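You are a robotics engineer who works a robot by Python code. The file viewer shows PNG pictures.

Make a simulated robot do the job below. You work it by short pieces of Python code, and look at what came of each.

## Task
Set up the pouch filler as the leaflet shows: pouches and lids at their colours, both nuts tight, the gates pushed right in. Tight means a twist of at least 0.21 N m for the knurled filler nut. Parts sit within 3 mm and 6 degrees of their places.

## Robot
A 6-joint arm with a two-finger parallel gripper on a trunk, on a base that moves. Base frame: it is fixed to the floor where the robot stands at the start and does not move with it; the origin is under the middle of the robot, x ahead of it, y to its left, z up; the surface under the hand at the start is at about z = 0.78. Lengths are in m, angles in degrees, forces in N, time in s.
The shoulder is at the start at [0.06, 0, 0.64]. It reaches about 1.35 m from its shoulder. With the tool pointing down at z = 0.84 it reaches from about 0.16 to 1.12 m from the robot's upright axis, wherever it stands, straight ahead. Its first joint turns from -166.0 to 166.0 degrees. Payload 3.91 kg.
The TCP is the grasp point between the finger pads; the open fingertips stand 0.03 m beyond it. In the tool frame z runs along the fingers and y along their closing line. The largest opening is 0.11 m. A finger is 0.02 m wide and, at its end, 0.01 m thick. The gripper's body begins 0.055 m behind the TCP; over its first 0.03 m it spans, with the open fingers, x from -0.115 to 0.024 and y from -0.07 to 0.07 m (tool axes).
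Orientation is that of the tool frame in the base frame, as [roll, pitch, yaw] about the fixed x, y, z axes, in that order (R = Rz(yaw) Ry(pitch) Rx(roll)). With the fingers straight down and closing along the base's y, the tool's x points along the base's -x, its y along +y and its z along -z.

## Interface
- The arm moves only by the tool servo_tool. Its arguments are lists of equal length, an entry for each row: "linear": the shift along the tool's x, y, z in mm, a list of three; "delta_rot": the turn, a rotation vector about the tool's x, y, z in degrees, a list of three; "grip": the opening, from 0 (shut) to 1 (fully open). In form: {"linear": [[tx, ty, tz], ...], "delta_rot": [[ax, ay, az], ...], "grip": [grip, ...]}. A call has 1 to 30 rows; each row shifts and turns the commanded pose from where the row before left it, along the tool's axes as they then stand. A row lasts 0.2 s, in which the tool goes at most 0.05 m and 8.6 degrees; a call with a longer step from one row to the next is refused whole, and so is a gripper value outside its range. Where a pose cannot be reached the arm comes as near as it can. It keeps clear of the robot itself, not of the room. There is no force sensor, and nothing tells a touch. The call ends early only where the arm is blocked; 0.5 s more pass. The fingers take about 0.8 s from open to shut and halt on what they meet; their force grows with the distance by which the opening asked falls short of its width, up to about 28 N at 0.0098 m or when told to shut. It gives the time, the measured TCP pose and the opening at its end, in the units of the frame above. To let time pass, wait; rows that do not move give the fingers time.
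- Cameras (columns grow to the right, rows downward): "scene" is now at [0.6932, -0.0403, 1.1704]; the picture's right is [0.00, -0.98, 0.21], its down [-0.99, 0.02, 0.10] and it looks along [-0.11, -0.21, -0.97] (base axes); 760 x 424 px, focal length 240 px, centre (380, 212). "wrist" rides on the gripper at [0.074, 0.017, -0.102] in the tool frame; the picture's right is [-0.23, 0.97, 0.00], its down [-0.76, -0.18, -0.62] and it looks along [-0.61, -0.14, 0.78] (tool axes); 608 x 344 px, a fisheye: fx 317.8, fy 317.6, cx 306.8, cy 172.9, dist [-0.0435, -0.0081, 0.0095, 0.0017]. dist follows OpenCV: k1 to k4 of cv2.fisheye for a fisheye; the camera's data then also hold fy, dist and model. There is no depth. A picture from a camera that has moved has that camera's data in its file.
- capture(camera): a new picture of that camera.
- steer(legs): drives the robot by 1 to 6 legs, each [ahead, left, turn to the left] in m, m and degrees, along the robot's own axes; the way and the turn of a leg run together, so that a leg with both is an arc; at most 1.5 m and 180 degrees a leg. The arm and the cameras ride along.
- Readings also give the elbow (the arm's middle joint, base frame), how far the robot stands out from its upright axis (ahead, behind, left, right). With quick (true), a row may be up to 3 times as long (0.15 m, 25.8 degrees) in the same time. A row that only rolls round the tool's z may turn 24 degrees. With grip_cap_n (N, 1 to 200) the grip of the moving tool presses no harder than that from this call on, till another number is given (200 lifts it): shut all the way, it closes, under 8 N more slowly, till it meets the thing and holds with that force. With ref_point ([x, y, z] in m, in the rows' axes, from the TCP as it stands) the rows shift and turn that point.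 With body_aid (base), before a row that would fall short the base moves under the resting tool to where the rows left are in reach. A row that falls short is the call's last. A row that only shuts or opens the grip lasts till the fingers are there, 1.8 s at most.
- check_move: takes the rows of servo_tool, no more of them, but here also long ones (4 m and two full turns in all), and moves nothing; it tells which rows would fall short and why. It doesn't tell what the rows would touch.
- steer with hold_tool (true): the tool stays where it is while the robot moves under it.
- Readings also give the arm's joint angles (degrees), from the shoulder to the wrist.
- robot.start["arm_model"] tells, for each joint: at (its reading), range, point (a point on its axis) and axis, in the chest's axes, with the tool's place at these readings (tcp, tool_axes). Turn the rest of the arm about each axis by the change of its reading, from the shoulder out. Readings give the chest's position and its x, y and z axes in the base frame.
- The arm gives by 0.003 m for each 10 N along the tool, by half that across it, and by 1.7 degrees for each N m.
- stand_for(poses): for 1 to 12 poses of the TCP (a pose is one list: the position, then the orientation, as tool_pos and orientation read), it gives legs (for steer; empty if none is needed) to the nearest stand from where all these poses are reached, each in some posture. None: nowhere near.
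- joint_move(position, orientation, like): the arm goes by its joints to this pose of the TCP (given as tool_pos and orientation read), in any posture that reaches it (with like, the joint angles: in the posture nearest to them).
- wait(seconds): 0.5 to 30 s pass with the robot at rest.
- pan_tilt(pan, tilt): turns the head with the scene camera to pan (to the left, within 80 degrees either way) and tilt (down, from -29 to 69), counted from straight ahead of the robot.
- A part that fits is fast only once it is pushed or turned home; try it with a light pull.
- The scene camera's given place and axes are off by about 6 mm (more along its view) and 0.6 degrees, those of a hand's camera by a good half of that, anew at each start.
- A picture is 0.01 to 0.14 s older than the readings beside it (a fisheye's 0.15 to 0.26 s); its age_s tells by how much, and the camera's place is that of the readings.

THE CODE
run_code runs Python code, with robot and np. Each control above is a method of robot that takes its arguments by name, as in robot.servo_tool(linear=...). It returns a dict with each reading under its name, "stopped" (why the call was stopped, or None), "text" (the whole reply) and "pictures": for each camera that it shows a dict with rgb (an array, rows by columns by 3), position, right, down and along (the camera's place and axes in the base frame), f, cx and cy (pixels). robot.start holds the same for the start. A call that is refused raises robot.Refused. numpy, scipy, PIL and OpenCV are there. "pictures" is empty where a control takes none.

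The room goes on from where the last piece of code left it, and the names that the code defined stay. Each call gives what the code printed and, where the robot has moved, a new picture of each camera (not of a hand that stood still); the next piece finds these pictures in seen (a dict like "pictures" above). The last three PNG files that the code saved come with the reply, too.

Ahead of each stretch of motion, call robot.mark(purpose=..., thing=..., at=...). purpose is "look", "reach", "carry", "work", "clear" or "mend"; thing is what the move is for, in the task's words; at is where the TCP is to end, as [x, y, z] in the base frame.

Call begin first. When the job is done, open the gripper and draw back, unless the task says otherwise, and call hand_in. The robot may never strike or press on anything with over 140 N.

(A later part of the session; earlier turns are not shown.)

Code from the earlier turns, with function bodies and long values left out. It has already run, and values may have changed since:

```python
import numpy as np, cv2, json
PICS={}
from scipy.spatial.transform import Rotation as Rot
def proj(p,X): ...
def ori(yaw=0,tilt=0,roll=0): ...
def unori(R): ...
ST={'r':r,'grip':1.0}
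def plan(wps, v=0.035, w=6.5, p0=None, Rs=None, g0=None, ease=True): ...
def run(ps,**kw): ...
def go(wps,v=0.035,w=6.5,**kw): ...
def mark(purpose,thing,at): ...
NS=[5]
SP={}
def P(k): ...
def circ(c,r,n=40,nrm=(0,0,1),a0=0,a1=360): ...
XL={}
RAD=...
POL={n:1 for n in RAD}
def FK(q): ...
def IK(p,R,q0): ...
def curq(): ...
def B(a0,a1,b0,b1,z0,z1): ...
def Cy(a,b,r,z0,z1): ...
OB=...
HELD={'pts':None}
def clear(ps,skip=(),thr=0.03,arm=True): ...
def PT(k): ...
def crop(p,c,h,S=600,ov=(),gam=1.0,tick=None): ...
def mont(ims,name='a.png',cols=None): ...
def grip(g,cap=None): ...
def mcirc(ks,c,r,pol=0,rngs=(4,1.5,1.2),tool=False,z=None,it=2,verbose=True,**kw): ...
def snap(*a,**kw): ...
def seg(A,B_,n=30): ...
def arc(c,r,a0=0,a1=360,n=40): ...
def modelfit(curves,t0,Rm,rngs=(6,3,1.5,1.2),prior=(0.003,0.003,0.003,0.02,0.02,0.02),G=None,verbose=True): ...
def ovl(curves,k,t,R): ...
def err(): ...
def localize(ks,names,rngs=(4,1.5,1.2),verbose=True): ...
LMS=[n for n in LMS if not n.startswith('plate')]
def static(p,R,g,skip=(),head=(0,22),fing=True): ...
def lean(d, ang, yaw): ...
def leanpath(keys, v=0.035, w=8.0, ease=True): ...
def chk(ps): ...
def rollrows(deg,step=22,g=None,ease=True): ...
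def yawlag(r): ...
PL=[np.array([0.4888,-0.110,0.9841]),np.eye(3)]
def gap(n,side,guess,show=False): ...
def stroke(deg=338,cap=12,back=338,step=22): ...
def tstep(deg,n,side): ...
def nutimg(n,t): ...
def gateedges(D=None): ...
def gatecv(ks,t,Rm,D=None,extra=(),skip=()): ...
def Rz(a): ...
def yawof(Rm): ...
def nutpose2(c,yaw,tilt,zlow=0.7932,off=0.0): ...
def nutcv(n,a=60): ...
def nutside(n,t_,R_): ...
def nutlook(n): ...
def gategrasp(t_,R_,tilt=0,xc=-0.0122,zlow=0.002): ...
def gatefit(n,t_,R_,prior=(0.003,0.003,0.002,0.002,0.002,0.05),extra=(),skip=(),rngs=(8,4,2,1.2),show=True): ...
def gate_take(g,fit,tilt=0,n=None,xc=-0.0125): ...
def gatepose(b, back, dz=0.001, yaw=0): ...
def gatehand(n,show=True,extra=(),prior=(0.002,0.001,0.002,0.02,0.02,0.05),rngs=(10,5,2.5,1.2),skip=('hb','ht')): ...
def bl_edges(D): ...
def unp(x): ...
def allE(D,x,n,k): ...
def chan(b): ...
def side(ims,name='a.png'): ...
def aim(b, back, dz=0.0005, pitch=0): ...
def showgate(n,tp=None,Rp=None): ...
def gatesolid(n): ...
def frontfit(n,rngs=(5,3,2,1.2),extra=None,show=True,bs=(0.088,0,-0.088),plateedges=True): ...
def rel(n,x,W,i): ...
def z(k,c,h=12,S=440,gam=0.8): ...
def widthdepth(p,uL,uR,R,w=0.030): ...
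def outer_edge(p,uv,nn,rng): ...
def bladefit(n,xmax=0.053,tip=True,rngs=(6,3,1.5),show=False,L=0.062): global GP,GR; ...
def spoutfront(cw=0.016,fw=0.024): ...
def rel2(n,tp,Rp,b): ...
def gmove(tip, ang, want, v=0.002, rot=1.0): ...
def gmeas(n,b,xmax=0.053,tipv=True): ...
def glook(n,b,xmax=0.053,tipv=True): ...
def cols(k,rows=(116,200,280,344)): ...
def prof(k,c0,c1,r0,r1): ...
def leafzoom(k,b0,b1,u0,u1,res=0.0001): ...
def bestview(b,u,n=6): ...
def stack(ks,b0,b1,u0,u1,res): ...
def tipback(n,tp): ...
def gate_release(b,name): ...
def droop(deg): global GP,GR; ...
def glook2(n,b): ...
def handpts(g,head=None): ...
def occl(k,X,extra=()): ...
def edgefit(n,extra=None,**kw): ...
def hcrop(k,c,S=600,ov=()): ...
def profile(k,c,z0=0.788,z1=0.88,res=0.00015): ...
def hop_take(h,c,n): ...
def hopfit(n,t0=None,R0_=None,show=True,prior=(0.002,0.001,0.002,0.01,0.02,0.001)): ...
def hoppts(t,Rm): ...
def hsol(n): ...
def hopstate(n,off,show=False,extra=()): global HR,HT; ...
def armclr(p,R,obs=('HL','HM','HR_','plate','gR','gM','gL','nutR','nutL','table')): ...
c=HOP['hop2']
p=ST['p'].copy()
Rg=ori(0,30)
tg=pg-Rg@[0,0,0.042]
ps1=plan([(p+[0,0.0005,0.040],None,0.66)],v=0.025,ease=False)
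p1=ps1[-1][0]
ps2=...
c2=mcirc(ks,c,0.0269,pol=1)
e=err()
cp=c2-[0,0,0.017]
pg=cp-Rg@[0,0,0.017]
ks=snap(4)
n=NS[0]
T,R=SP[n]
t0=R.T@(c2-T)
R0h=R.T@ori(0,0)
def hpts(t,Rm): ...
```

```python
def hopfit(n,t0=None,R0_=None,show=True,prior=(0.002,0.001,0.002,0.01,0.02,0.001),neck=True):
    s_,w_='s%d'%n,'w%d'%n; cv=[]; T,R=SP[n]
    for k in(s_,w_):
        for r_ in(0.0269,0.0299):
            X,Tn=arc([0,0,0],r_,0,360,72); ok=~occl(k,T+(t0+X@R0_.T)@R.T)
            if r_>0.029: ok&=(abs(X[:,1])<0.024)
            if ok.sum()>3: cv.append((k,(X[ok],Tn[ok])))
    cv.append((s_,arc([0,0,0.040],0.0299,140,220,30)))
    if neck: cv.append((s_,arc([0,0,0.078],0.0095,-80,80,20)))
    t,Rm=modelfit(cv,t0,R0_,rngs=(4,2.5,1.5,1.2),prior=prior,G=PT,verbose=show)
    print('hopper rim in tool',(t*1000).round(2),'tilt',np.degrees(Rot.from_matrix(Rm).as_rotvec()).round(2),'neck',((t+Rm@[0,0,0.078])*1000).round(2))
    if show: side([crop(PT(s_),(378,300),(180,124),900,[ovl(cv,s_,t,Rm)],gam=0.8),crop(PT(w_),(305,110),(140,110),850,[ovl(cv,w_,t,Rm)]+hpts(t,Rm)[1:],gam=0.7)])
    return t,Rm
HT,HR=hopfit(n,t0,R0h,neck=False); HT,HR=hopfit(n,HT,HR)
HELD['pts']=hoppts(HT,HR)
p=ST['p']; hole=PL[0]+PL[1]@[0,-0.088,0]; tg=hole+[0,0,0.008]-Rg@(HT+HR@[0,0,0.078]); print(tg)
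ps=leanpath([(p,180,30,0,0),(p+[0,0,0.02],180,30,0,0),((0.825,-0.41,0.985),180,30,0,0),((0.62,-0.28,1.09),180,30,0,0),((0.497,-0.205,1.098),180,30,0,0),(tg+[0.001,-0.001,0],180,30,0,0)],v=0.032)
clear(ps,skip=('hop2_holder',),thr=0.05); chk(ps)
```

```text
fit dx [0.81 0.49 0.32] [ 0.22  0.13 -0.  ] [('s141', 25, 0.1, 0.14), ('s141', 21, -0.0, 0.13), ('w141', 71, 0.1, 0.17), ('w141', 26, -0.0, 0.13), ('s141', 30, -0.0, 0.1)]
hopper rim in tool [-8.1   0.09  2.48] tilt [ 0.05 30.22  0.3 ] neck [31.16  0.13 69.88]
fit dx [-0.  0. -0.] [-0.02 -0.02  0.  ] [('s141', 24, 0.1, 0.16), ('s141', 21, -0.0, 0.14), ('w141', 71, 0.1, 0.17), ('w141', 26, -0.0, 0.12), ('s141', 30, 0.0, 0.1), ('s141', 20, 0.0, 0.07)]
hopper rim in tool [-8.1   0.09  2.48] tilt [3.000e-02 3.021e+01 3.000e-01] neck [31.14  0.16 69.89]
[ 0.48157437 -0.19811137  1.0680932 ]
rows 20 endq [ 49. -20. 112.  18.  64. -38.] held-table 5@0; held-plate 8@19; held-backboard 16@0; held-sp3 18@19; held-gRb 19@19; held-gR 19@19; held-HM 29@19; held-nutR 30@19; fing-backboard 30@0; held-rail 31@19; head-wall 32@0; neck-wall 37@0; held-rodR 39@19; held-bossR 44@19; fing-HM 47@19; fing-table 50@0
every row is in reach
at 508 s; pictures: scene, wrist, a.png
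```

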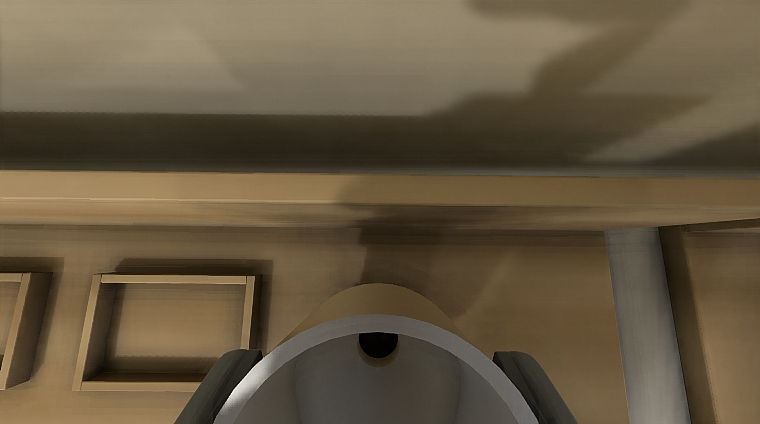

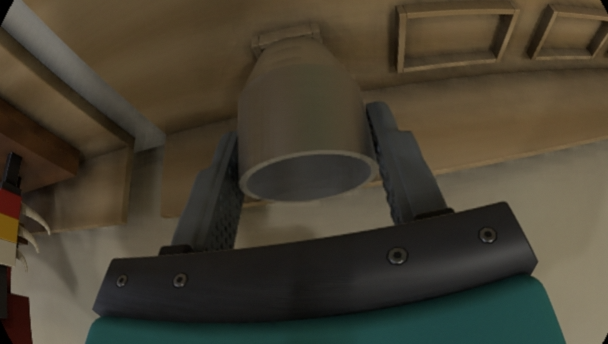

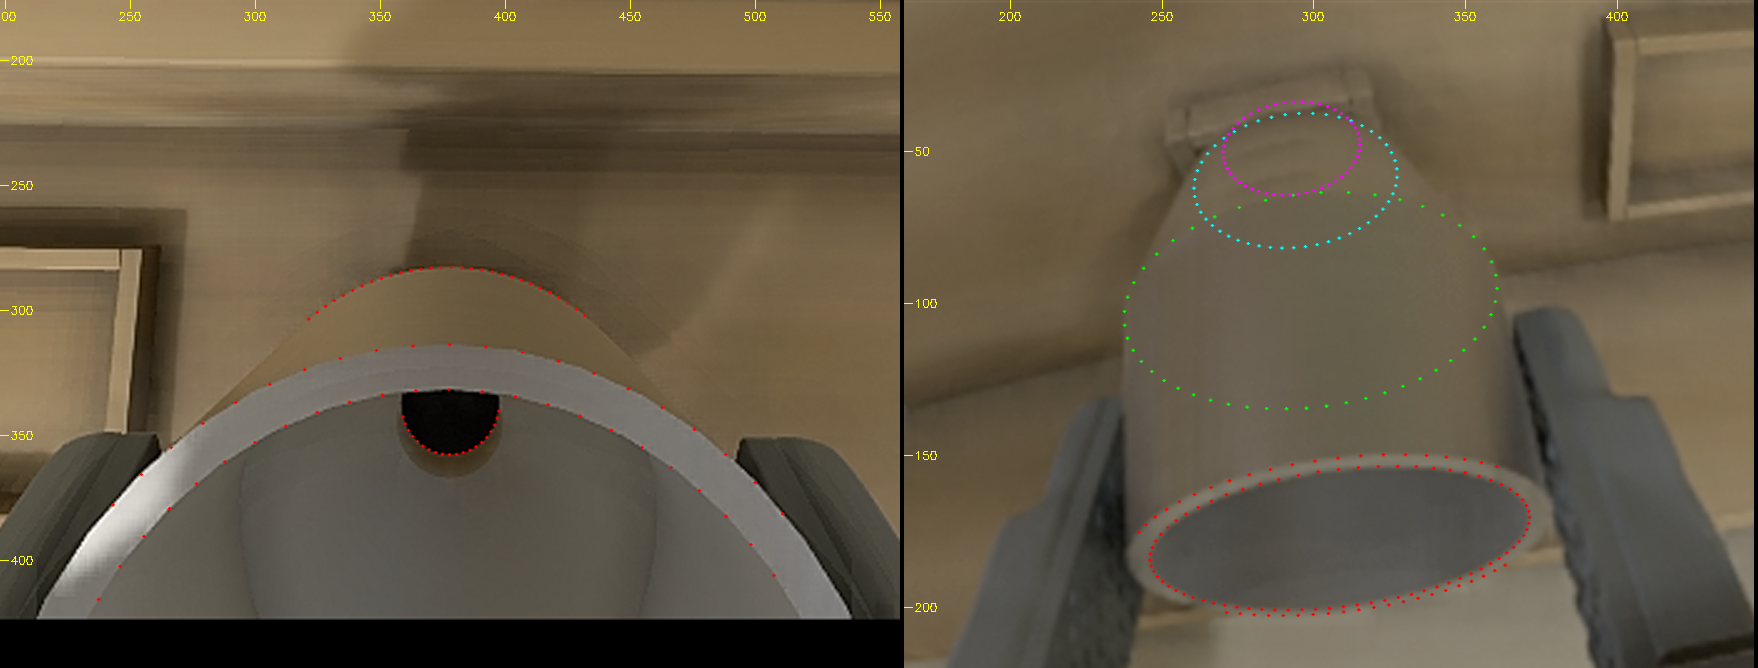

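```python
mark('carry','hopper',tg-[0,0,0.017]); run(ps)
def hsol(n):
    T,R=SP[n]; r=T+R@HT; return [Cy(r[0],r[1],0.0315,r[2]-0.041,r[2]+0.001),Cy(r[0],r[1],0.029,r[2]-0.055,r[2]-0.035),Cy(r[0],r[1],0.024,r[2]-0.07,r[2]-0.05),Cy(r[0],r[1],0.015,r[2]-0.079,r[2]-0.06)]
def hopstate(n,off,show=False,extra=()):
    global HT,HR
    T,R=SP[n]; HT,HR=hopfit(n,HT,HR,show=False,neck=False)
    t,Rm,cv=edgefit(n,extra=hsol(n)+list(extra),show=show); hole=t+Rm@[0,off,0]
    neck=T+R@(HT+HR@[0,0,0.078]); ax=R@HR@[0,0,-1]
    print('plate',t.round(4),'neck-hole mm',((neck-hole)*1000).round(2),'axis lean deg',np.degrees(ax[:2]).round(2),'rim z',(T+R@HT)[2].round(4))
    if show: side([crop('s%d'%n,(380,300),(200,124),900,[ovl(cv,'s%d'%n,t,Rm),circ(neck,0.0125,40)],gam=0.7),crop('w%d'%n,(300,90),(150,90),900,[ovl(cv,'w%d'%n,t,Rm),circ(neck,0.0125,40),circ(hole,0.0133,40)],gam=0.7)])
    return neck-hole
ks=snap(4); n=NS[0]; localize(ks,LMS); d=hopstate(n,-0.088,True,extra=[OB['HL'],OB['HM']])
```

```text
t=513.0 tcp [ 0.4835 -0.2004  1.0668] ypr [ 0.3 30.  -0.2] err_mm [ 0.9 -1.3 -1.3] w 0.0599 J [48.8, -20.4, 0.0, 111.6, 18.1, 64.2, -38.5] 
pics ['s142', 'w142'] pose [ 0.4826 -0.1994  1.0678] [ 0.33 30.09 -0.2 ] vs cmd [ 0.1 -0.3 -0.3] w 0.0599 head [0.1, 21.9]
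loc 142 10 bad [] vs read [-0.5  0.   0.6] [ 0.02 -0.01 -0.01] vs cmd [-0.4 -0.3  0.3]
hopper rim in tool [-8.1   0.09  2.48] tilt [ 0.04 30.24  0.3 ] neck [31.18  0.14 69.87]
fit dx [ 1.   -1.08 -1.39] [ 0.01 -0.06  0.02] [('s142', 45, -0.1, 0.16), ('s142', 7, -0.0, 0.06), ('w142', 44, 0.1, 0.11), ('w142', 23, -0.1, 0.15), ('w142', 19, -0.2, 0.17), ('w142', 8, 0.3, 0.41), ('w142', 10, 0.2, 0.23)]
plate [ 0.4907 -0.111   0.9826] neck-hole mm [-0.38 -0.41  9.73] axis lean deg [0.14 0.11] rim z 1.0703
at 513 s; pictures: scene, wrist, a.png
```

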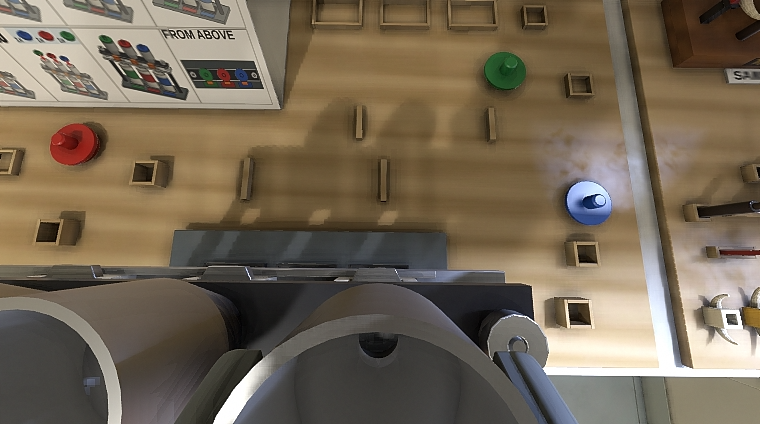

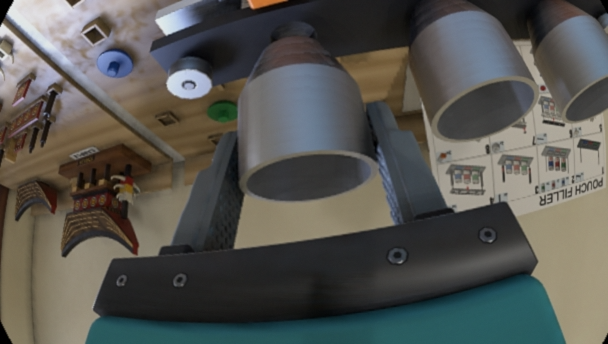

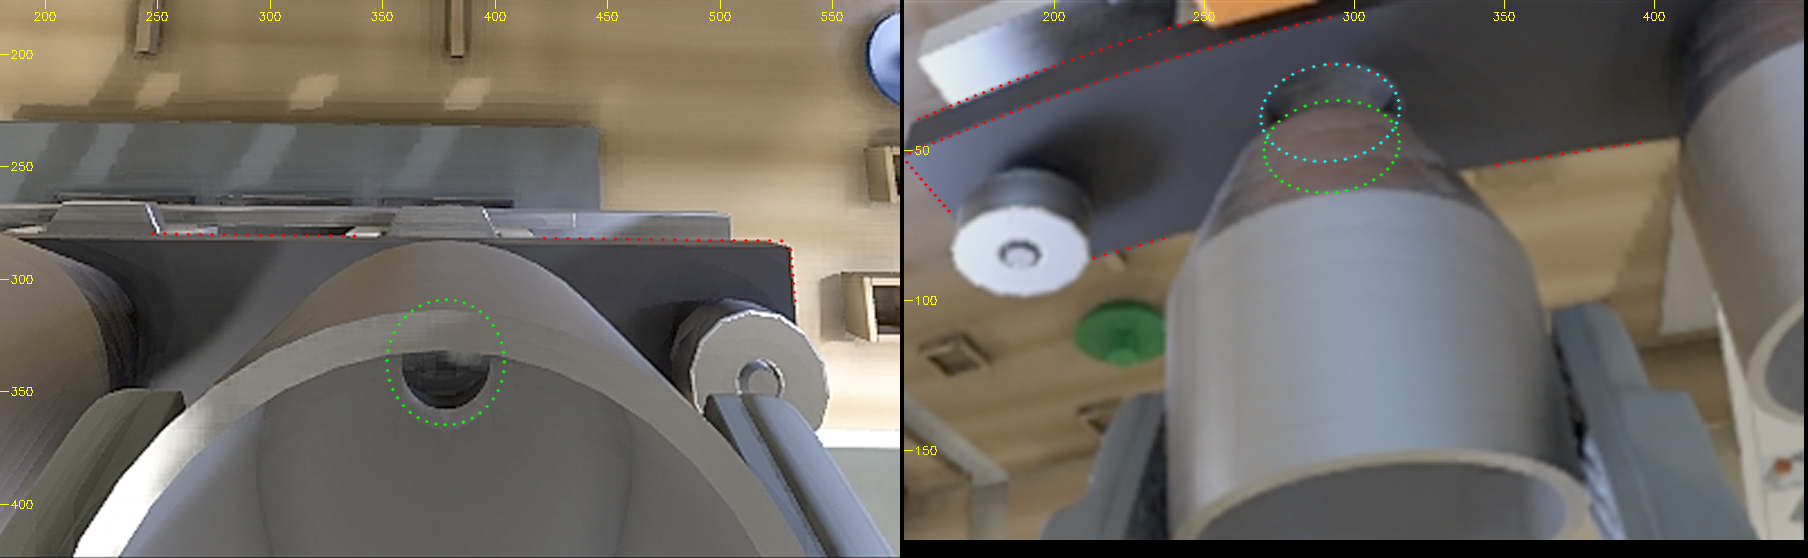

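```python
def edgefit3(n,show=True,rngs=(3,2,1.2),t0=None):
    s_,w_='s%d'%n,'w%d'%n; ex=hsol(n)+[OB['HL'],OB['HM'],OB['nutR'],OB['gR'],OB['gM']]+[('box',PL[0]+[0,0,-0.005],np.array([0.0228,0.168,0.004]),PL[1])]; cv=[]
    def add(k,cur,ex_):
        X,Tn=cur; ok=~occl(k,PL[0]+X@PL[1].T,ex_)
        if ok.sum()>3: cv.append((k,(X[ok],Tn[ok])))
    for z in(0,-0.01): add(w_,seg([-0.024,0.168,z],[-0.024,-0.168,z],170),ex)
    add(w_,seg([0.024,0.168,0],[0.024,-0.168,0],120),ex); add(s_,seg([0.024,0.168,-0.01],[0.024,-0.168,-0.01],120),ex)
    for k in(s_,w_): add(k,seg([-0.022,-0.170,0],[0.022,-0.170,0],24),ex)
    add(w_,arc([0,-0.088,0],0.0133,90,270,30),[hsol(n)[0],Cy(*(SP[n][0]+SP[n][1]@HT)[:2],0.014,(SP[n][0]+SP[n][1]@HT)[2]-0.078,1.06)])
    t,Rm=modelfit(cv,PL[0] if t0 is None else t0,PL[1],rngs=rngs,prior=(0.002,0.002,0.002,0.0006,0.002,0.003),verbose=show); return t,Rm,cv
t,Rm,cv=edgefit3(n); T,R=SP[n]; neck=T+R@(HT+HR@[0,0,0.078]); hole=t+Rm@[0,-0.088,0]; print(t,(neck-hole)*1000)
print('nut',mcirc(ks,[0.4888,-0.263,0.999],0.0138,rngs=(4,2,1.2)),'rod',mcirc(ks,XL['rodR2'],RAD['rodR2'],pol=POL.get('rodR2',0)),XL['rodR2'])
print('HM',mcirc(ks,[0.4895,-0.1099,1.053],0.0269,pol=1))
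mont([crop(ks[0],(480,300),(60,40),900,[ovl(cv,ks[0],t,Rm)],gam=0.7),crop(ks[1],(293,35),(45,30),900,[circ(neck,0.0125,40),circ(hole,0.0133,40)],gam=0.6),crop(ks[0],(378,340),(45,30),900,[circ(neck,0.0095,40),circ(hole,0.0133,40),circ(hole-[0,0,0.01],0.0133,40)],gam=0.6),crop(ks[1],(293,35),(45,30),900,gam=0.6)],cols=2)
```

```text
fit dx [-0.16 -0.22 -0.14] [-0.01  0.02  0.07] [('w142', 44, 0.0, 0.05), ('w142', 23, -0.2, 0.26), ('w142', 19, 0.1, 0.14), ('s142', 53, -0.0, 0.14), ('s142', 8, 0.0, 0.07), ('w142', 10, 0.0, 0.05), ('w142', 26, 0.1, 0.15)]
[ 0.48950877 -0.11017062  0.98385995] [ 0.70513815 -1.27234203  8.46369674]
[ 0.4889 -0.2628  0.9988] [[0.2, 0.1], [0.1, -0.1]] [('s142', np.float64(13.76), 0.23), ('w142', np.float64(13.75), 0.13)]
[ 0.4893 -0.2627  1.0002] [[-0.6, -0.2], [-0.3, 0.2]] [('s142', np.float64(3.26), 0.33), ('w142', np.float64(3.42), 0.24)]
nut [ 0.48887458 -0.2627696   0.99879595] rod [ 0.48928146 -0.26272046  1.00018518] [ 0.48871235 -0.26208984  1.00008909]
[ 0.4892 -0.1104  1.053 ] [[0.0, 0.0]] [('w142', np.float64(26.83), 0.08)]
HM [ 0.48915596 -0.1104426   1.053     ]
at 513 s; pictures: a.png
```

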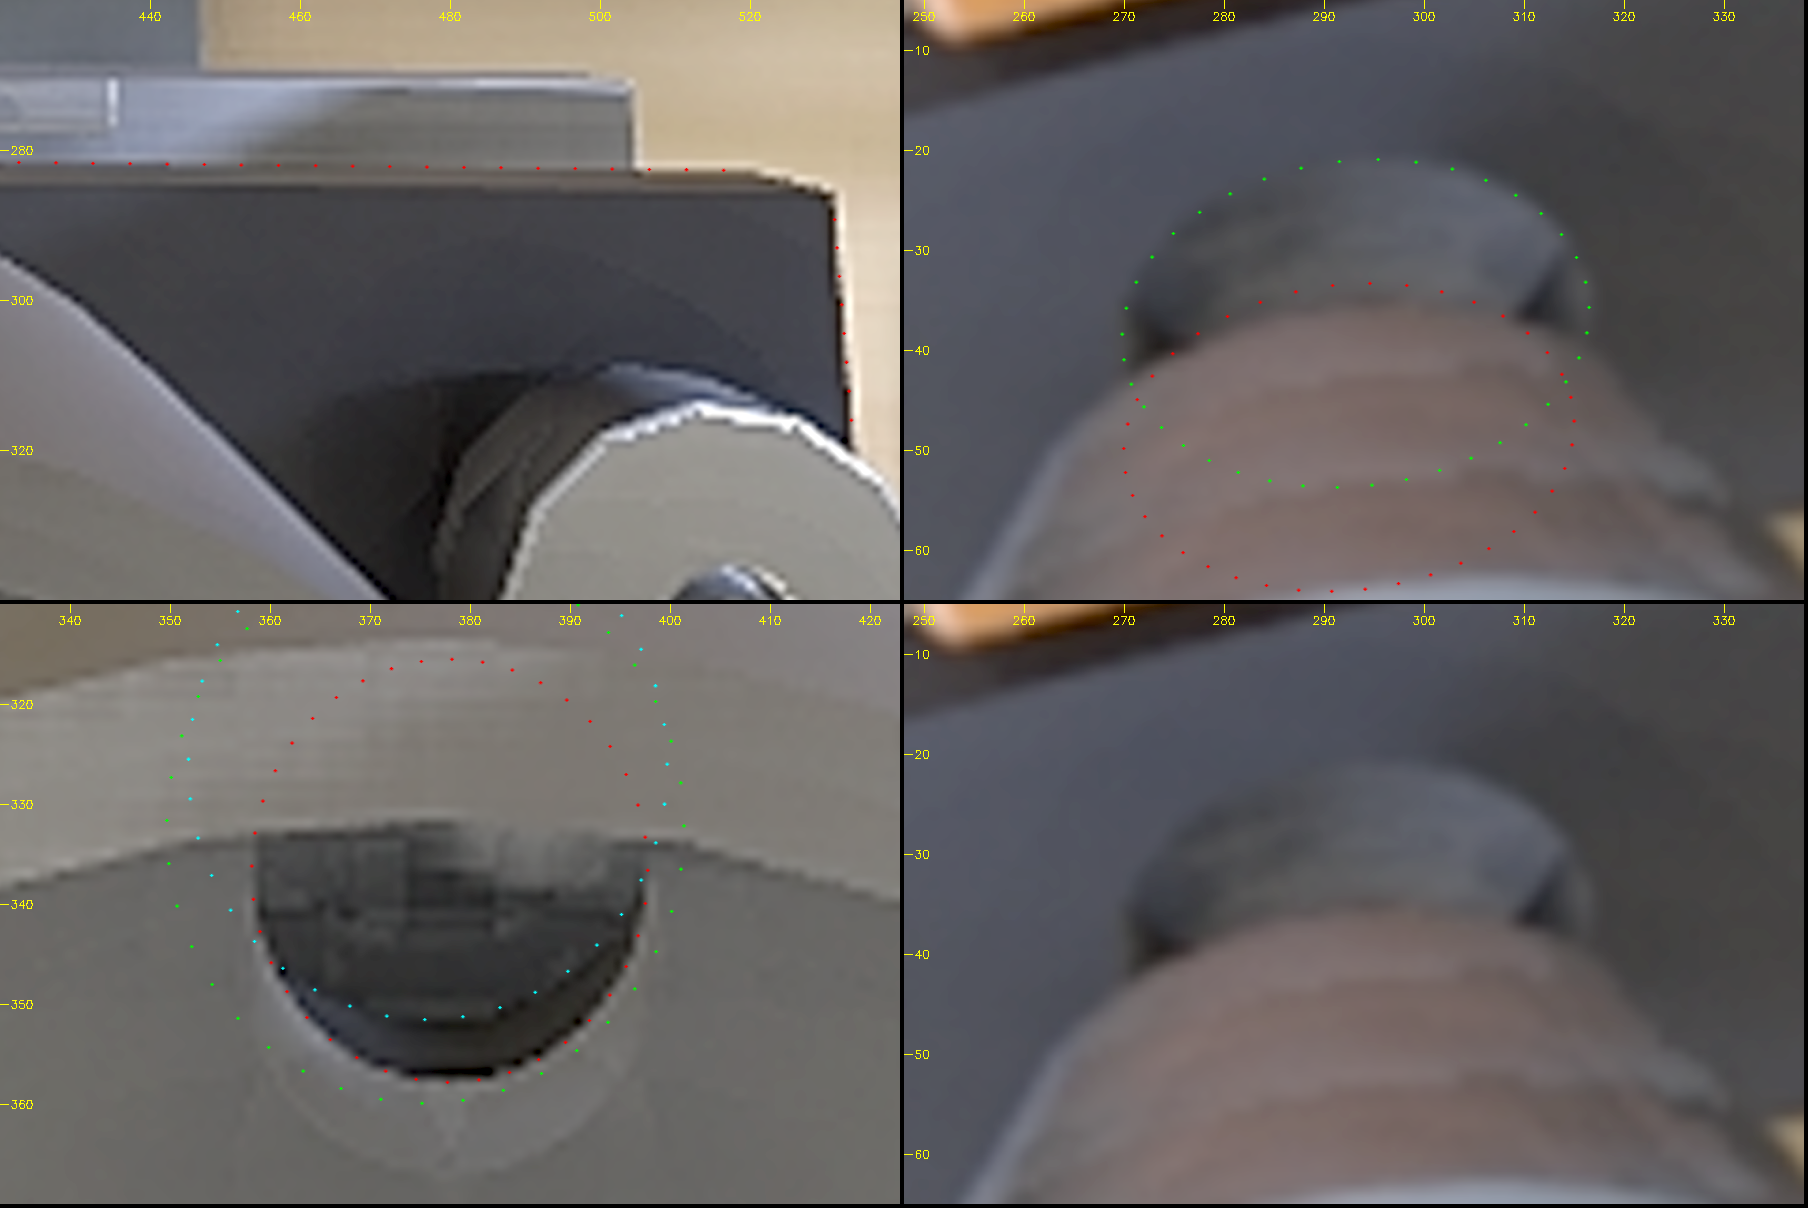

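```python
def hopstate3(n):
    global HT,HR
    T,R=SP[n]; HT,HR=hopfit(n,HT,HR,show=False,neck=False)
    t,Rm,cv=edgefit3(n,show=True); hole=t+Rm@[0,-0.088,0]
    neck=T+R@(HT+HR@[0,0,0.078]); ax=R@HR@[0,0,-1]
    print('plate',t.round(4),'neck-hole mm',((neck-hole)*1000).round(2),'axis lean deg',np.degrees(ax[:2]).round(2),'rim z',(T+R@HT)[2].round(4)); return neck-hole
p=ST['p']; go([(p+[-0.0004,0.0013,-0.0068],None,0)],v=0.004)
ks=snap(4); n=NS[0]; localize(ks,LMS); d=hopstate3(n)
```

```text
t=514.4 tcp [ 0.4814 -0.1953  1.06  ] ypr [ 0.3 30.  -0.2] err_mm [-0.8  2.5 -1.3] w 0.0599 J [48.6, -20.6, 0.0, 112.5, 18.1, 63.5, -38.5] 
pics ['s143', 'w143'] pose [ 0.4814 -0.196   1.0611] [ 0.29 30.09 -0.19] vs cmd [-0.8  1.8 -0.2] w 0.0599 head [0.1, 21.9]
loc 143 10 bad [] vs read [-0.3 -0.6  0.3] [-0.02 -0.01 -0.02] vs cmd [-1.1  1.2  0.1]
hopper rim in tool [-8.09  0.08  2.49] tilt [ 0.04 30.24  0.3 ] neck [31.19  0.14 69.88]
fit dx [-0.28  0.07  0.03] [-0.    0.05  0.06] [('w143', 54, 0.0, 0.1), ('w143', 23, -0.3, 0.3), ('w143', 19, 0.2, 0.18), ('s143', 53, 0.0, 0.14), ('s143', 8, -0.1, 0.12), ('w143', 10, 0.1, 0.14), ('w143', 11, 0.0, 0.25)]
plate [ 0.4894 -0.1099  0.984 ] neck-hole mm [-0.18  1.18  1.3 ] axis lean deg [0.14 0.14] rim z 1.0633
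at 515 s; pictures: scene, wrist
```

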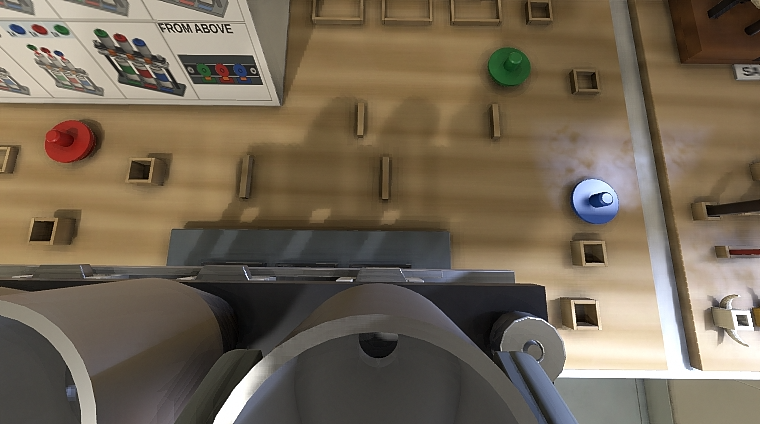

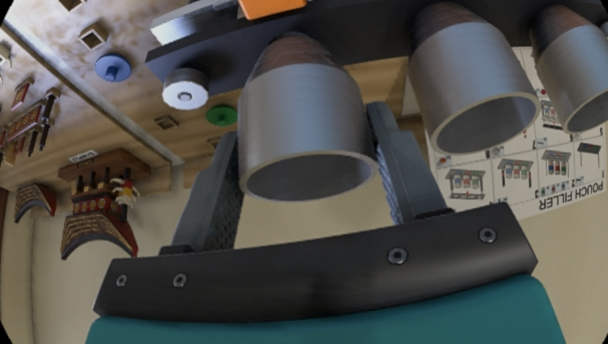

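```python
p=ST['p']; go([(p+[0.0001,-0.0008,-0.0004],None,0)],v=0.003)
ks=snap(4); n=NS[0]; localize(ks,LMS); d=hopstate3(n)
if np.linalg.norm(d[:2])<0.0008:
    p=ST['p']; go([(p+[0,0,-d[2]-0.0036],None,0)],v=0.003)
    ks=snap(4); n=NS[0]; localize(ks,LMS); d=hopstate3(n)
```

```text
t=515.5 tcp [ 0.4817 -0.1994  1.063 ] ypr [ 0.3 30.  -0.2] err_mm [-0.6 -0.7  2.1] w 0.0599 J [48.7, -20.5, 0.0, 112.3, 18.2, 63.5, -38.6] 
pics ['s144', 'w144'] pose [ 0.4813 -0.1976  1.0625] [ 0.33 30.09 -0.22] vs cmd [-1.   1.   1.7] w 0.0599 head [0.1, 21.9]
loc 144 11 bad [] vs read [-0.  -0.2 -0.4] [ 0.    0.   -0.03] vs cmd [-1.   0.9  1.2]
hopper rim in tool [-8.09  0.08  2.5 ] tilt [3.000e-02 3.024e+01 3.000e-01] neck [31.19  0.15 69.88]
fit dx [-0.28 -0.14  0.22] [-0.01  0.05  0.04] [('w144', 53, 0.0, 0.08), ('w144', 27, -0.3, 0.33), ('w144', 20, 0.2, 0.2), ('s144', 53, 0.0, 0.15), ('s144', 8, 0.0, 0.05), ('w144', 10, 0.0, 0.04), ('w144', 8, 0.1, 0.3)]
plate [ 0.4894 -0.1101  0.9842] neck-hole mm [0.03 0.27 1.78] axis lean deg [0.16 0.15] rim z 1.064
t=517.0 tcp [ 0.4811 -0.1988  1.0567] ypr [ 0.3 30.1 -0.2] err_mm [-1.2 -0.2  1.2] w 0.0599 J [48.7, -20.5, 0.0, 112.9, 18.3, 63.0, -38.9] 
pics ['s145', 'w145'] pose [ 0.4816 -0.1984  1.0569] [ 0.29 30.12 -0.19] vs cmd [-0.7  0.2  1.4] w 0.0599 head [0.1, 21.9]
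loc 145 10 bad [] vs read [-0.  -0.1  0. ] [ 0.01 -0.01 -0.01] vs cmd [-0.7  0.1  1.4]
hopper rim in tool [-8.1   0.09  2.49] tilt [ 0.04 30.23  0.3 ] neck [31.18  0.14 69.88]
fit dx [-0.29 -0.03  0.05] [-0.    0.06  0.01] [('w145', 72, 0.0, 0.09), ('w145', 24, -0.3, 0.32), ('w145', 19, 0.2, 0.17), ('s145', 51, 0.0, 0.18), ('s145', 8, -0.1, 0.16), ('w145', 10, 0.1, 0.13), ('w145', 12, 0.3, 0.28)]
plate [ 0.4894 -0.11    0.9841] neck-hole mm [ 0.39 -0.55 -3.25] axis lean deg [0.1  0.11] rim z 1.0588
at 517 s; pictures: scene, wrist
```

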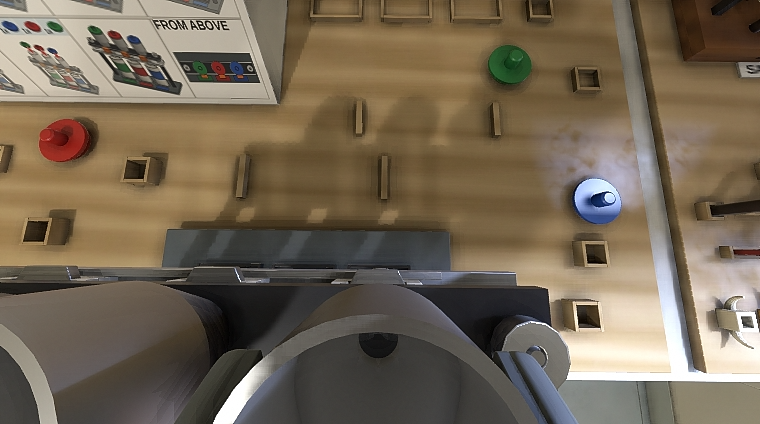

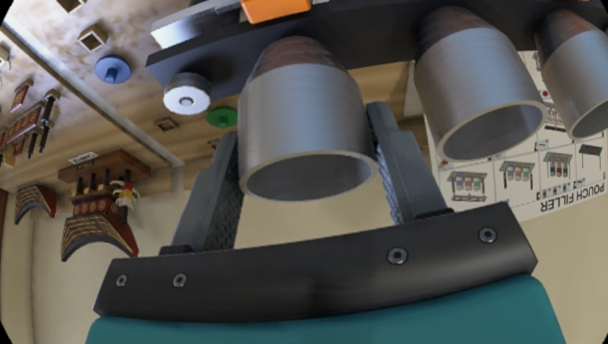

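```python
p=ST['p']; go([(p+[-0.0002,0.0002,-(0.009+d[2])-0.0015],None,0)],v=0.003)
ks=snap(4); n=NS[0]; localize(ks,LMS); d=hopstate3(n)
```

```text
t=518.4 tcp [ 0.4816 -0.1977  1.0516] ypr [ 0.3 30.3 -0.3] err_mm [-0.4  0.7  3.3] w 0.0599 J [48.8, -20.6, 0.0, 113.6, 18.5, 62.3, -39.2] 
pics ['s146', 'w146'] pose [ 0.4813 -0.1979  1.0506] [ 0.28 30.26 -0.21] vs cmd [-0.7  0.5  2.3] w 0.0599 head [0.1, 21.9]
loc 146 8 bad [] vs read [-0.5 -0.2  0.3] [ 0.    0.   -0.02] vs cmd [-1.3  0.3  2.7]
hopper rim in tool [-8.09  0.09  2.48] tilt [ 0.04 30.26  0.3 ] neck [31.21  0.15 69.86]
fit dx [-0.19  0.08 -0.11] [ 0.    0.03 -0.01] [('w146', 107, 0.0, 0.1), ('w146', 33, -0.3, 0.3), ('w146', 18, 0.2, 0.22), ('s146', 50, 0.0, 0.15), ('s146', 8, -0.1, 0.11), ('w146', 10, 0.1, 0.1)]
plate [ 0.4895 -0.1099  0.9839] neck-hole mm [-0.28 -0.34 -9.  ] axis lean deg [-0.    0.13] rim z 1.0529
at 519 s; pictures: scene, wrist
```

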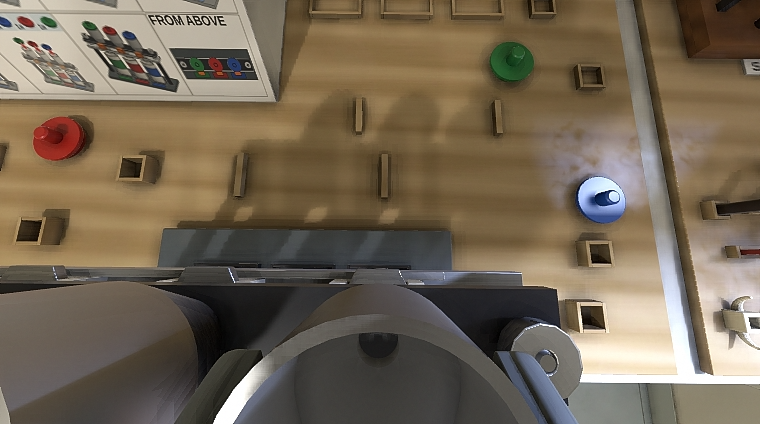

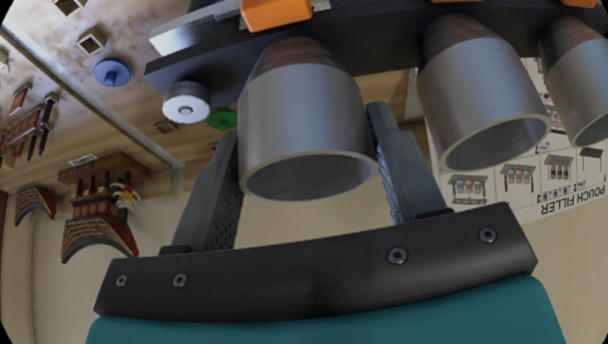

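```python
o=np.array([0.728,0,0.794]); u=np.array([0.150,0,0.264]); u/=np.linalg.norm(u); best=[]
for k in PICS:
    if k[0]!='s': continue
    try:
        p_=P(k); X=np.array([o+[0,b,0]+u*uu for b,uu in((0.05,0.01),(0.15,0.01),(0.15,0.10),(0.05,0.10))]); uv=proj(p_,X)
        if ((X-p_['position'])@p_['along']).min()<0.03 or uv.min()<0 or uv[:,0].max()>760 or uv[:,1].max()>424: continue
        best.append((cv2.contourArea(uv.astype(np.float32)),k))
    except Exception as e_: pass
best.sort(reverse=True); print(best[:6])
ims=[leafzoom(k,-0.055,0.26,0.0,0.11,res=0.00018) for _,k in best[:2]]
mont(ims,cols=1)
```

```text
[(9812.321184039209, 's18'), (9290.004683962197, 's16'), (9010.666059153915, 's17'), (8448.073648840007, 's15'), (7197.385298348032, 's146'), (6849.9101120527375, 's145')]
at 519 s; pictures: a.png
```

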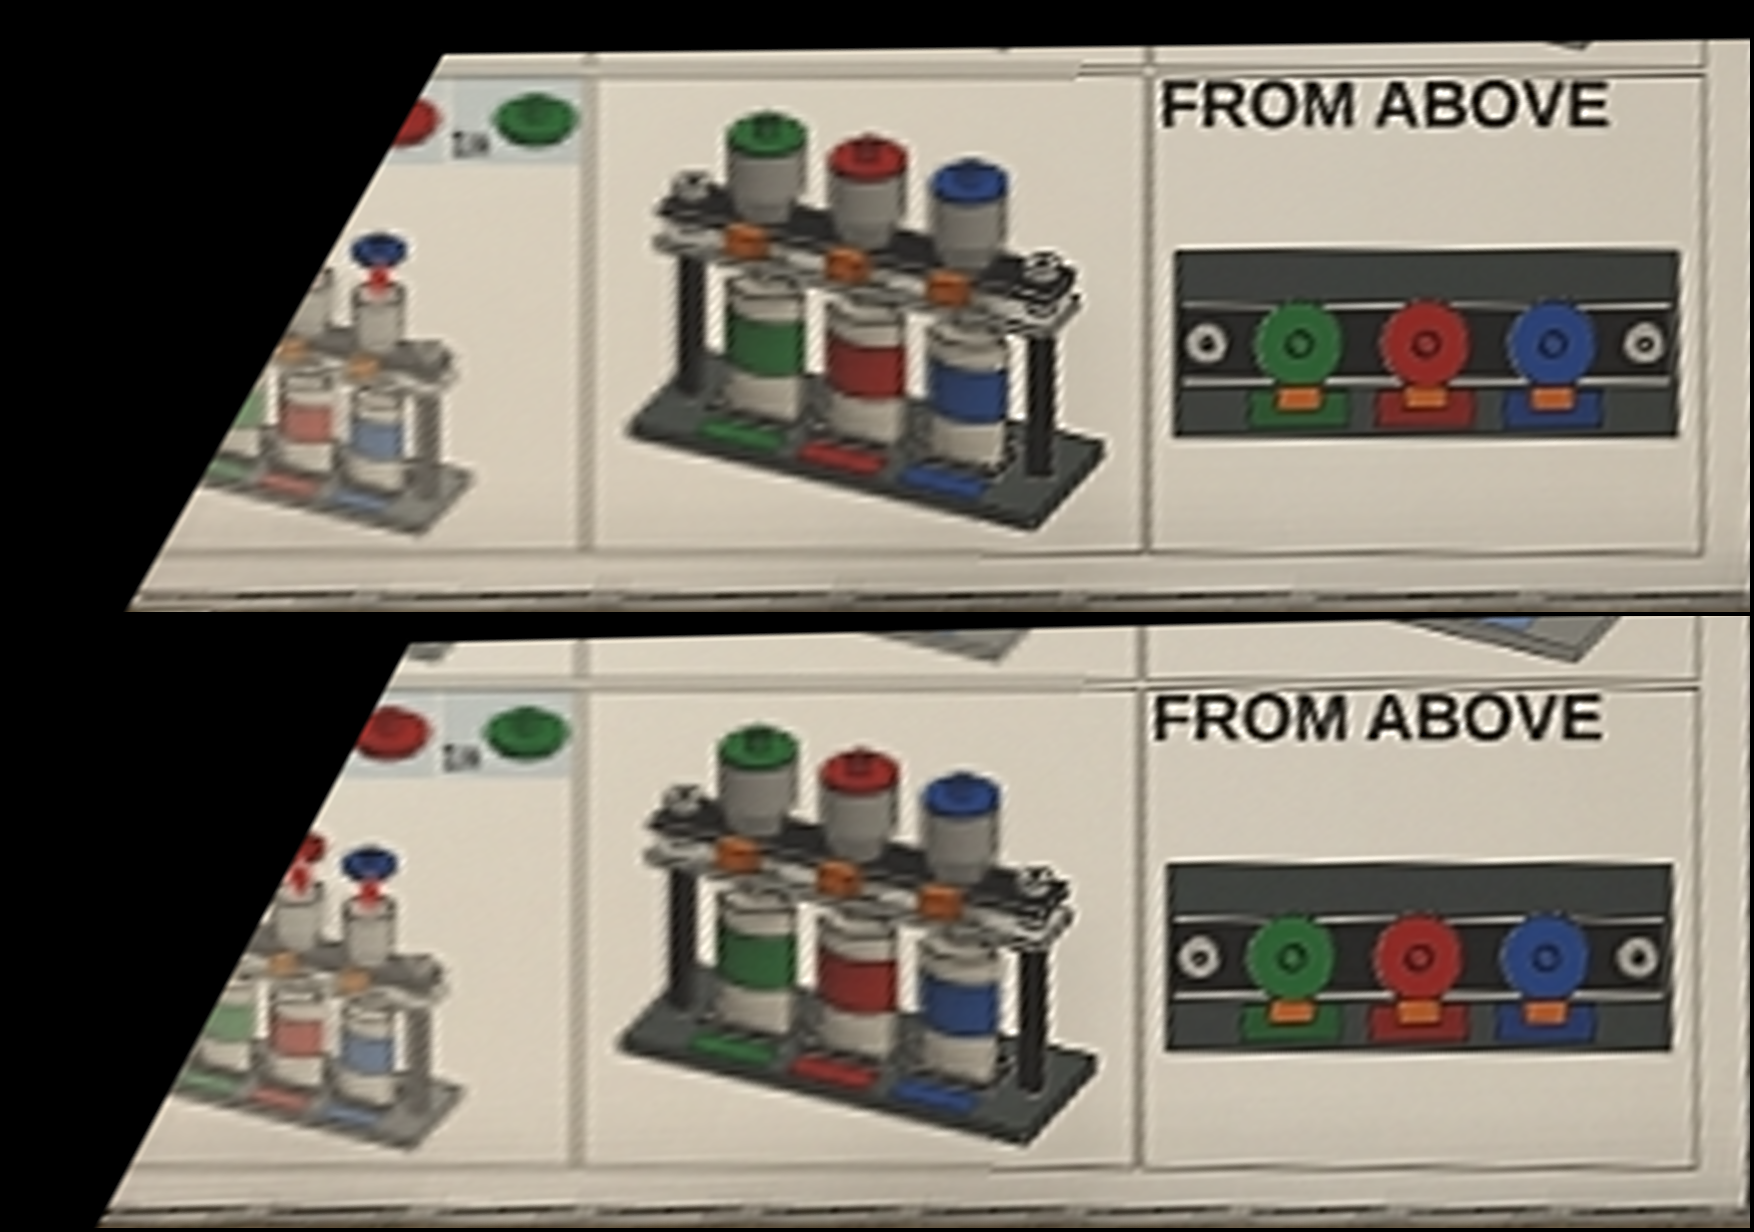

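```python
OB['HR_']=Cy(0.4893,-0.1982,0.030,0.984,1.053)
for l in('lidG','lidB','lidR'):
    for yw,tl in((0,0),(0,10),(0,20)):
        R=ori(yw,tl); p_=XL[l]+[0,0,0.008]-R@[0,0,0.0245]
        print(l,yw,tl,armclr(p_,R),[(round(x[0]*1000),x[1],x[2]) for x in static(p_,R,0.32,skip=(l,))])
```

```text
lidG 0 0 (array([ 43.,  25.,  81.,   0.,  73., -28.]), array([0.057, 0.016, 0.64 ]), array([ 0.318, -0.125,  1.156]), {'upper': (173, 'HM'), 'fore': (83, 'HR_'), 'elbow': (176, 'HM')}) [(54, 'head', 'backboard'), (63, 'fing', 'hopR_holder'), (66, 'head', 'hop2_holder')]
lidG 0 10 (array([ 45.,  22.,  87.,   6.,  62., -32.]), array([0.057, 0.016, 0.64 ]), array([ 0.288, -0.116,  1.172]), {'upper': (205, 'HM'), 'fore': (81, 'HR_'), 'elbow': (209, 'HM')}) [(63, 'fing', 'hopR_holder'), (67, 'fing', 'hop2_holder'), (70, 'head', 'backboard')]
lidG 0 20 (array([ 46.,  19.,  92.,  13.,  52., -38.]), array([0.057, 0.016, 0.64 ]), array([ 0.262, -0.108,  1.185]), {'upper': (232, 'HM'), 'fore': (75, 'HR_'), 'elbow': (238, 'HM')}) [(63, 'fing', 'hopR_holder'), (67, 'fing', 'hop2_holder'), (84, 'body', 'hopR_holder')]
lidB 0 0 (array([ 57.,  16.,  96.,   0.,  68., -42.]), array([0.057, 0.016, 0.64 ]), array([ 0.207, -0.122,  1.199]), {'upper': (282, 'HM'), 'fore': (135, 'HR_'), 'elbow': (292, 'HM')}) [(56, 'body', 'table2'), (60, 'fing', 'table2'), (61, 'head', 'table2')]
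lidB 0 10 (array([ 60.,  13., 100.,   8.,  60., -48.]), array([0.057, 0.016, 0.64 ]), array([ 0.184, -0.11 ,  1.208]), {'upper': (292, 'table'), 'fore': (143, 'nutR'), 'elbow': (316, 'HM')}) [(52, 'body', 'table2'), (60, 'fing', 'table2'), (67, 'head', 'table2')]
lidB 0 20 (array([ 62.,  11., 104.,  18.,  53., -57.]), array([0.057, 0.016, 0.64 ]), array([ 0.164, -0.099,  1.214]), {'upper': (299, 'table'), 'fore': (148, 'nutR'), 'elbow': (336, 'HM')}) [(47, 'body', 'table2'), (60, 'fing', 'table2'), (74, 'head', 'table2')]
lidR 0 0 (array([ -4.,   8., 106.,   0.,  66.,  19.]), array([0.057, 0.016, 0.64 ]), array([0.179, 0.057, 1.221]), {'upper': (295, 'table'), 'fore': (164, 'nutL'), 'elbow': (336, 'HL')}) [(6, 'head', 'leaflet'), (11, 'neck', 'leaflet'), (47, 'fing', 'leaflet')]
lidR 0 10 (array([ -5.,   5., 110.,  -4.,  56.,  22.]), array([0.057, 0.016, 0.64 ]), array([0.146, 0.048, 1.227]), {'upper': (306, 'table'), 'fore': (159, 'nutL'), 'elbow': (365, 'HL')}) [(23, 'head', 'leaflet'), (38, 'neck', 'leaflet'), (47, 'fing', 'leaflet')]
lidR 0 20 (array([ -6.,   2., 115., -10.,  45.,  27.]), array([0.057, 0.016, 0.64 ]), array([0.117, 0.039, 1.231]), {'upper': (316, 'table'), 'fore': (152, 'nutL'), 'elbow': (391, 'HL')}) [(42, 'head', 'leaflet'), (47, 'fing', 'leaflet'), (51, 'fing', 'hopL_holder')]
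at 519 s; pictures: none, as the robot has not moved
```

```python
res=[]; q=curq()
for k in PICS:
    try:
        p_=P(k); T,R=SP[PICS[k]['stop']]
    except Exception: continue
    q0=np.array([-np.degrees(np.arctan2(T[1],T[0]-0.057))+15,0,100,0,80,0.]); q0[5]=np.clip(-unori(R)[0]+14.9-q0[0],-170,170)
    q_,er=IK(T,R,q0)
    if er>0.003: continue
    a=FK(q_)[2]; tt=np.linspace(0,1,20)[:,None]; h,w_=p_['rgb'].shape[:2]; cnt={}
    for nm,X in(('up',a['sh']+(a['el']-a['sh'])*tt),('fore',a['f0']+(a['wr']-a['f0'])*tt)):
        uv=proj(p_,X); d_=(X-p_['position']); cs=d_@p_['along']/np.linalg.norm(d_,axis=1)
        cnt[nm]=int(((cs>0.3)&(uv[:,0]>0)&(uv[:,0]<w_)&(uv[:,1]>0)&(uv[:,1]<h)).sum())
    if cnt['up'] or cnt['fore']: res.append((k,cnt,q_))
print([(k,c) for k,c,_ in res])
```

```text
[('s3', {'up': 10, 'fore': 0}), ('s7', {'up': 7, 'fore': 0}), ('w10', {'up': 5, 'fore': 0}), ('w11', {'up': 5, 'fore': 0}), ('w13', {'up': 1, 'fore': 0}), ('w14', {'up': 1, 'fore': 0}), ('s27', {'up': 4, 'fore': 0}), ('s28', {'up': 9, 'fore': 0}), ('s29', {'up': 3, 'fore': 0}), ('s30', {'up': 4, 'fore': 0}), ('s31', {'up': 9, 'fore': 0}), ('s32', {'up': 6, 'fore': 0}), ('s34', {'up': 3, 'fore': 0}), ('w34', {'up': 6, 'fore': 0}), ('s35', {'up': 3, 'fore': 0}), ('w35', {'up': 6, 'fore': 0}), ('s36', {'up': 2, 'fore': 0}), ('w36', {'up': 5, 'fore': 0}), ('s37', {'up': 10, 'fore': 0}), ('w37', {'up': 5, 'fore': 0}), ('s38', {'up': 10, 'fore': 0}), ('w38', {'up': 5, 'fore': 0}), ('s39', {'up': 10, 'fore': 0}), ('w39', {'up': 5, 'fore': 0}), ('s40', {'up': 9, 'fore': 0}), ('w40', {'up': 5, 'fore': 0}), ('s41', {'up': 2, 'fore': 0}), ('w41', {'up': 5, 'fore': 0}), ('s42', {'up': 2, 'fore': 0}), ('w42', {'up': 5, 'fore': 0}), ('s43', {'up': 1, 'fore': 0}), ('w43', {'up': 5, 'fore': 0}),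 ('s44', {'up': 1, 'fore': 0}), ('w44', {'up': 5, 'fore': 0}), ('s45', {'up': 1, 'fore': 0}), ('w45', {'up': 4, 'fore': 0}), ('s46', {'up': 7, 'fore': 0}), ('s48', {'up': 5, 'fore': 0}), ('s49', {'up': 4, 'fore': 0}), ('s51', {'up': 5, 'fore': 0}), ('s52', {'up': 4, 'fore': 0}), ('s53', {'up': 2, 'fore': 0}), ('s54', {'up': 5, 'fore': 0}), ('s55', {'up': 4, 'fore': 0}), ('s56', {'up': 7, 'fore': 0}), ('s58', {'up': 4, 'fore': 0}), ('w58', {'up': 6, 'fore': 0}), ('s59', {'up': 3, 'fore': 0}), ('w59', {'up': 6, 'fore': 0}), ('s60', {'up': 3, 'fore': 0}), ('w60', {'up': 6, 'fore': 0}), ('s61', {'up': 3, 'fore': 0}), ('w61', {'up': 6, 'fore': 0}), ('s62', {'up': 5, 'fore': 0}), ('s63', {'up': 4, 'fore': 0}), ('w64', {'up': 7, 'fore': 0}), ('s68', {'up': 6, 'fore': 0}), ('w68', {'up': 7, 'fore': 0}), ('s69', {'up': 5, 'fore': 0}), ('w69', {'up': 7, 'fore': 0}), ('s70', {'up': 5, 'fore': 0}), ('w70', {'up': 7, 'fore': 0}), ('s71', {'up': 5, 'fore': 0}), ('w71', {'up': 7, 'fore': 0}), ('w72', {'up': 10, 'fore': 0}), ('s73', {'up': 7, 'fore': 0}), ('w74', {'up': 9, 'fore': 0}), ('w75', {'up': 9, 'fore': 0}), ('w76', {'up': 9, 'fore': 0}), ('s77', {'up': 6, 'fore': 0}), ('s78', {'up': 7, 'fore': 0}), ('s79', {'up': 8, 'fore': 0}), ('s80', {'up': 7, 'fore': 0}), ('w80', {'up': 6, 'fore': 0}), ('s81', {'up': 6, 'fore': 0}), ('w81', {'up': 6, 'fore': 0}), ('s82', {'up': 4, 'fore': 0}), ('w82', {'up': 8, 'fore': 0}), ('s83', {'up': 3, 'fore': 0}), ('w83', {'up': 11, 'fore': 0}), ('w84', {'up': 6, 'fore': 0}), ('w85', {'up': 4, 'fore': 0}), ('w86', {'up': 7, 'fore': 0}), ('s87', {'up': 12, 'fore': 0}), ('s88', {'up': 11, 'fore': 0}), ('s89', {'up': 11, 'fore': 0}), ('s90', {'up': 6, 'fore': 0}), ('w91', {'up': 9, 'fore': 0}), ('w92', {'up': 9, 'fore': 0}), ('s93', {'up': 4, 'fore': 0}),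 ('s94', {'up': 5, 'fore': 0}), ('s95', {'up': 6, 'fore': 0}), ('s96', {'up': 7, 'fore': 0}), ('s97', {'up': 6, 'fore': 0}), ('w97', {'up': 4, 'fore': 0}), ('s98', {'up': 4, 'fore': 0}), ('w98', {'up': 6, 'fore': 0}), ('s99', {'up': 2, 'fore': 0}), ('w99', {'up': 8, 'fore': 0}), ('s100', {'up': 1, 'fore': 0}), ('w100', {'up': 14, 'fore': 0}), ('w101', {'up': 13, 'fore': 0}), ('w102', {'up': 12, 'fore': 0}), ('w103', {'up': 10, 'fore': 0}), ('s106', {'up': 6, 'fore': 0}), ('s107', {'up': 5, 'fore': 0}), ('s108', {'up': 5, 'fore': 0}), ('s109', {'up': 5, 'fore': 0}), ('s110', {'up': 5, 'fore': 0}), ('s111', {'up': 4, 'fore': 0}), ('s112', {'up': 4, 'fore': 0}), ('s113', {'up': 6, 'fore': 0}), ('s116', {'up': 5, 'fore': 0}), ('s117', {'up': 5, 'fore': 0}), ('s118', {'up': 5, 'fore': 0}), ('s119', {'up': 5, 'fore': 0}), ('s120', {'up': 5, 'fore': 0}), ('w121', {'up': 7, 'fore': 0}), ('w122', {'up': 6, 'fore': 0}), ('s123', {'up': 3, 'fore': 0}), ('s124', {'up': 3, 'fore': 0}), ('s125', {'up': 3, 'fore': 0}), ('s126', {'up': 3, 'fore': 0}), ('s127', {'up': 2, 'fore': 0}), ('s128', {'up': 2, 'fore': 0}), ('s131', {'up': 6, 'fore': 0}), ('s132', {'up': 6, 'fore': 0}), ('s133', {'up': 6, 'fore': 0}), ('s136', {'up': 6, 'fore': 0}), ('s137', {'up': 6, 'fore': 0}), ('s138', {'up': 6, 'fore': 0}), ('s139', {'up': 6, 'fore': 0})]
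at 519 s; pictures: none, as the robot has not moved
```

```python
ims=[]
for k,c_,q_ in res:
    if k in('s87','s38','w100','w83','s3','w72'):
        a=FK(q_)[2]; tt=np.linspace(0,1,30)[:,None]; X=a['sh']+(a['el']-a['sh'])*tt; h,w_=PICS[k]['rgb'].shape[:2]
        side_=np.cross(a['el']-a['sh'],P(k)['position']-a['sh']); side_/=np.linalg.norm(side_)
        ims.append(crop(k,(w_//2,h//2),(w_//2,h//2),900,[X,np.vstack([X+side_*0.05,X-side_*0.05])],gam=0.8)); print(k)
mont(ims,cols=2)
```

```text
s3
s38
w72
w83
s87
w100
at 519 s; pictures: a.png
```

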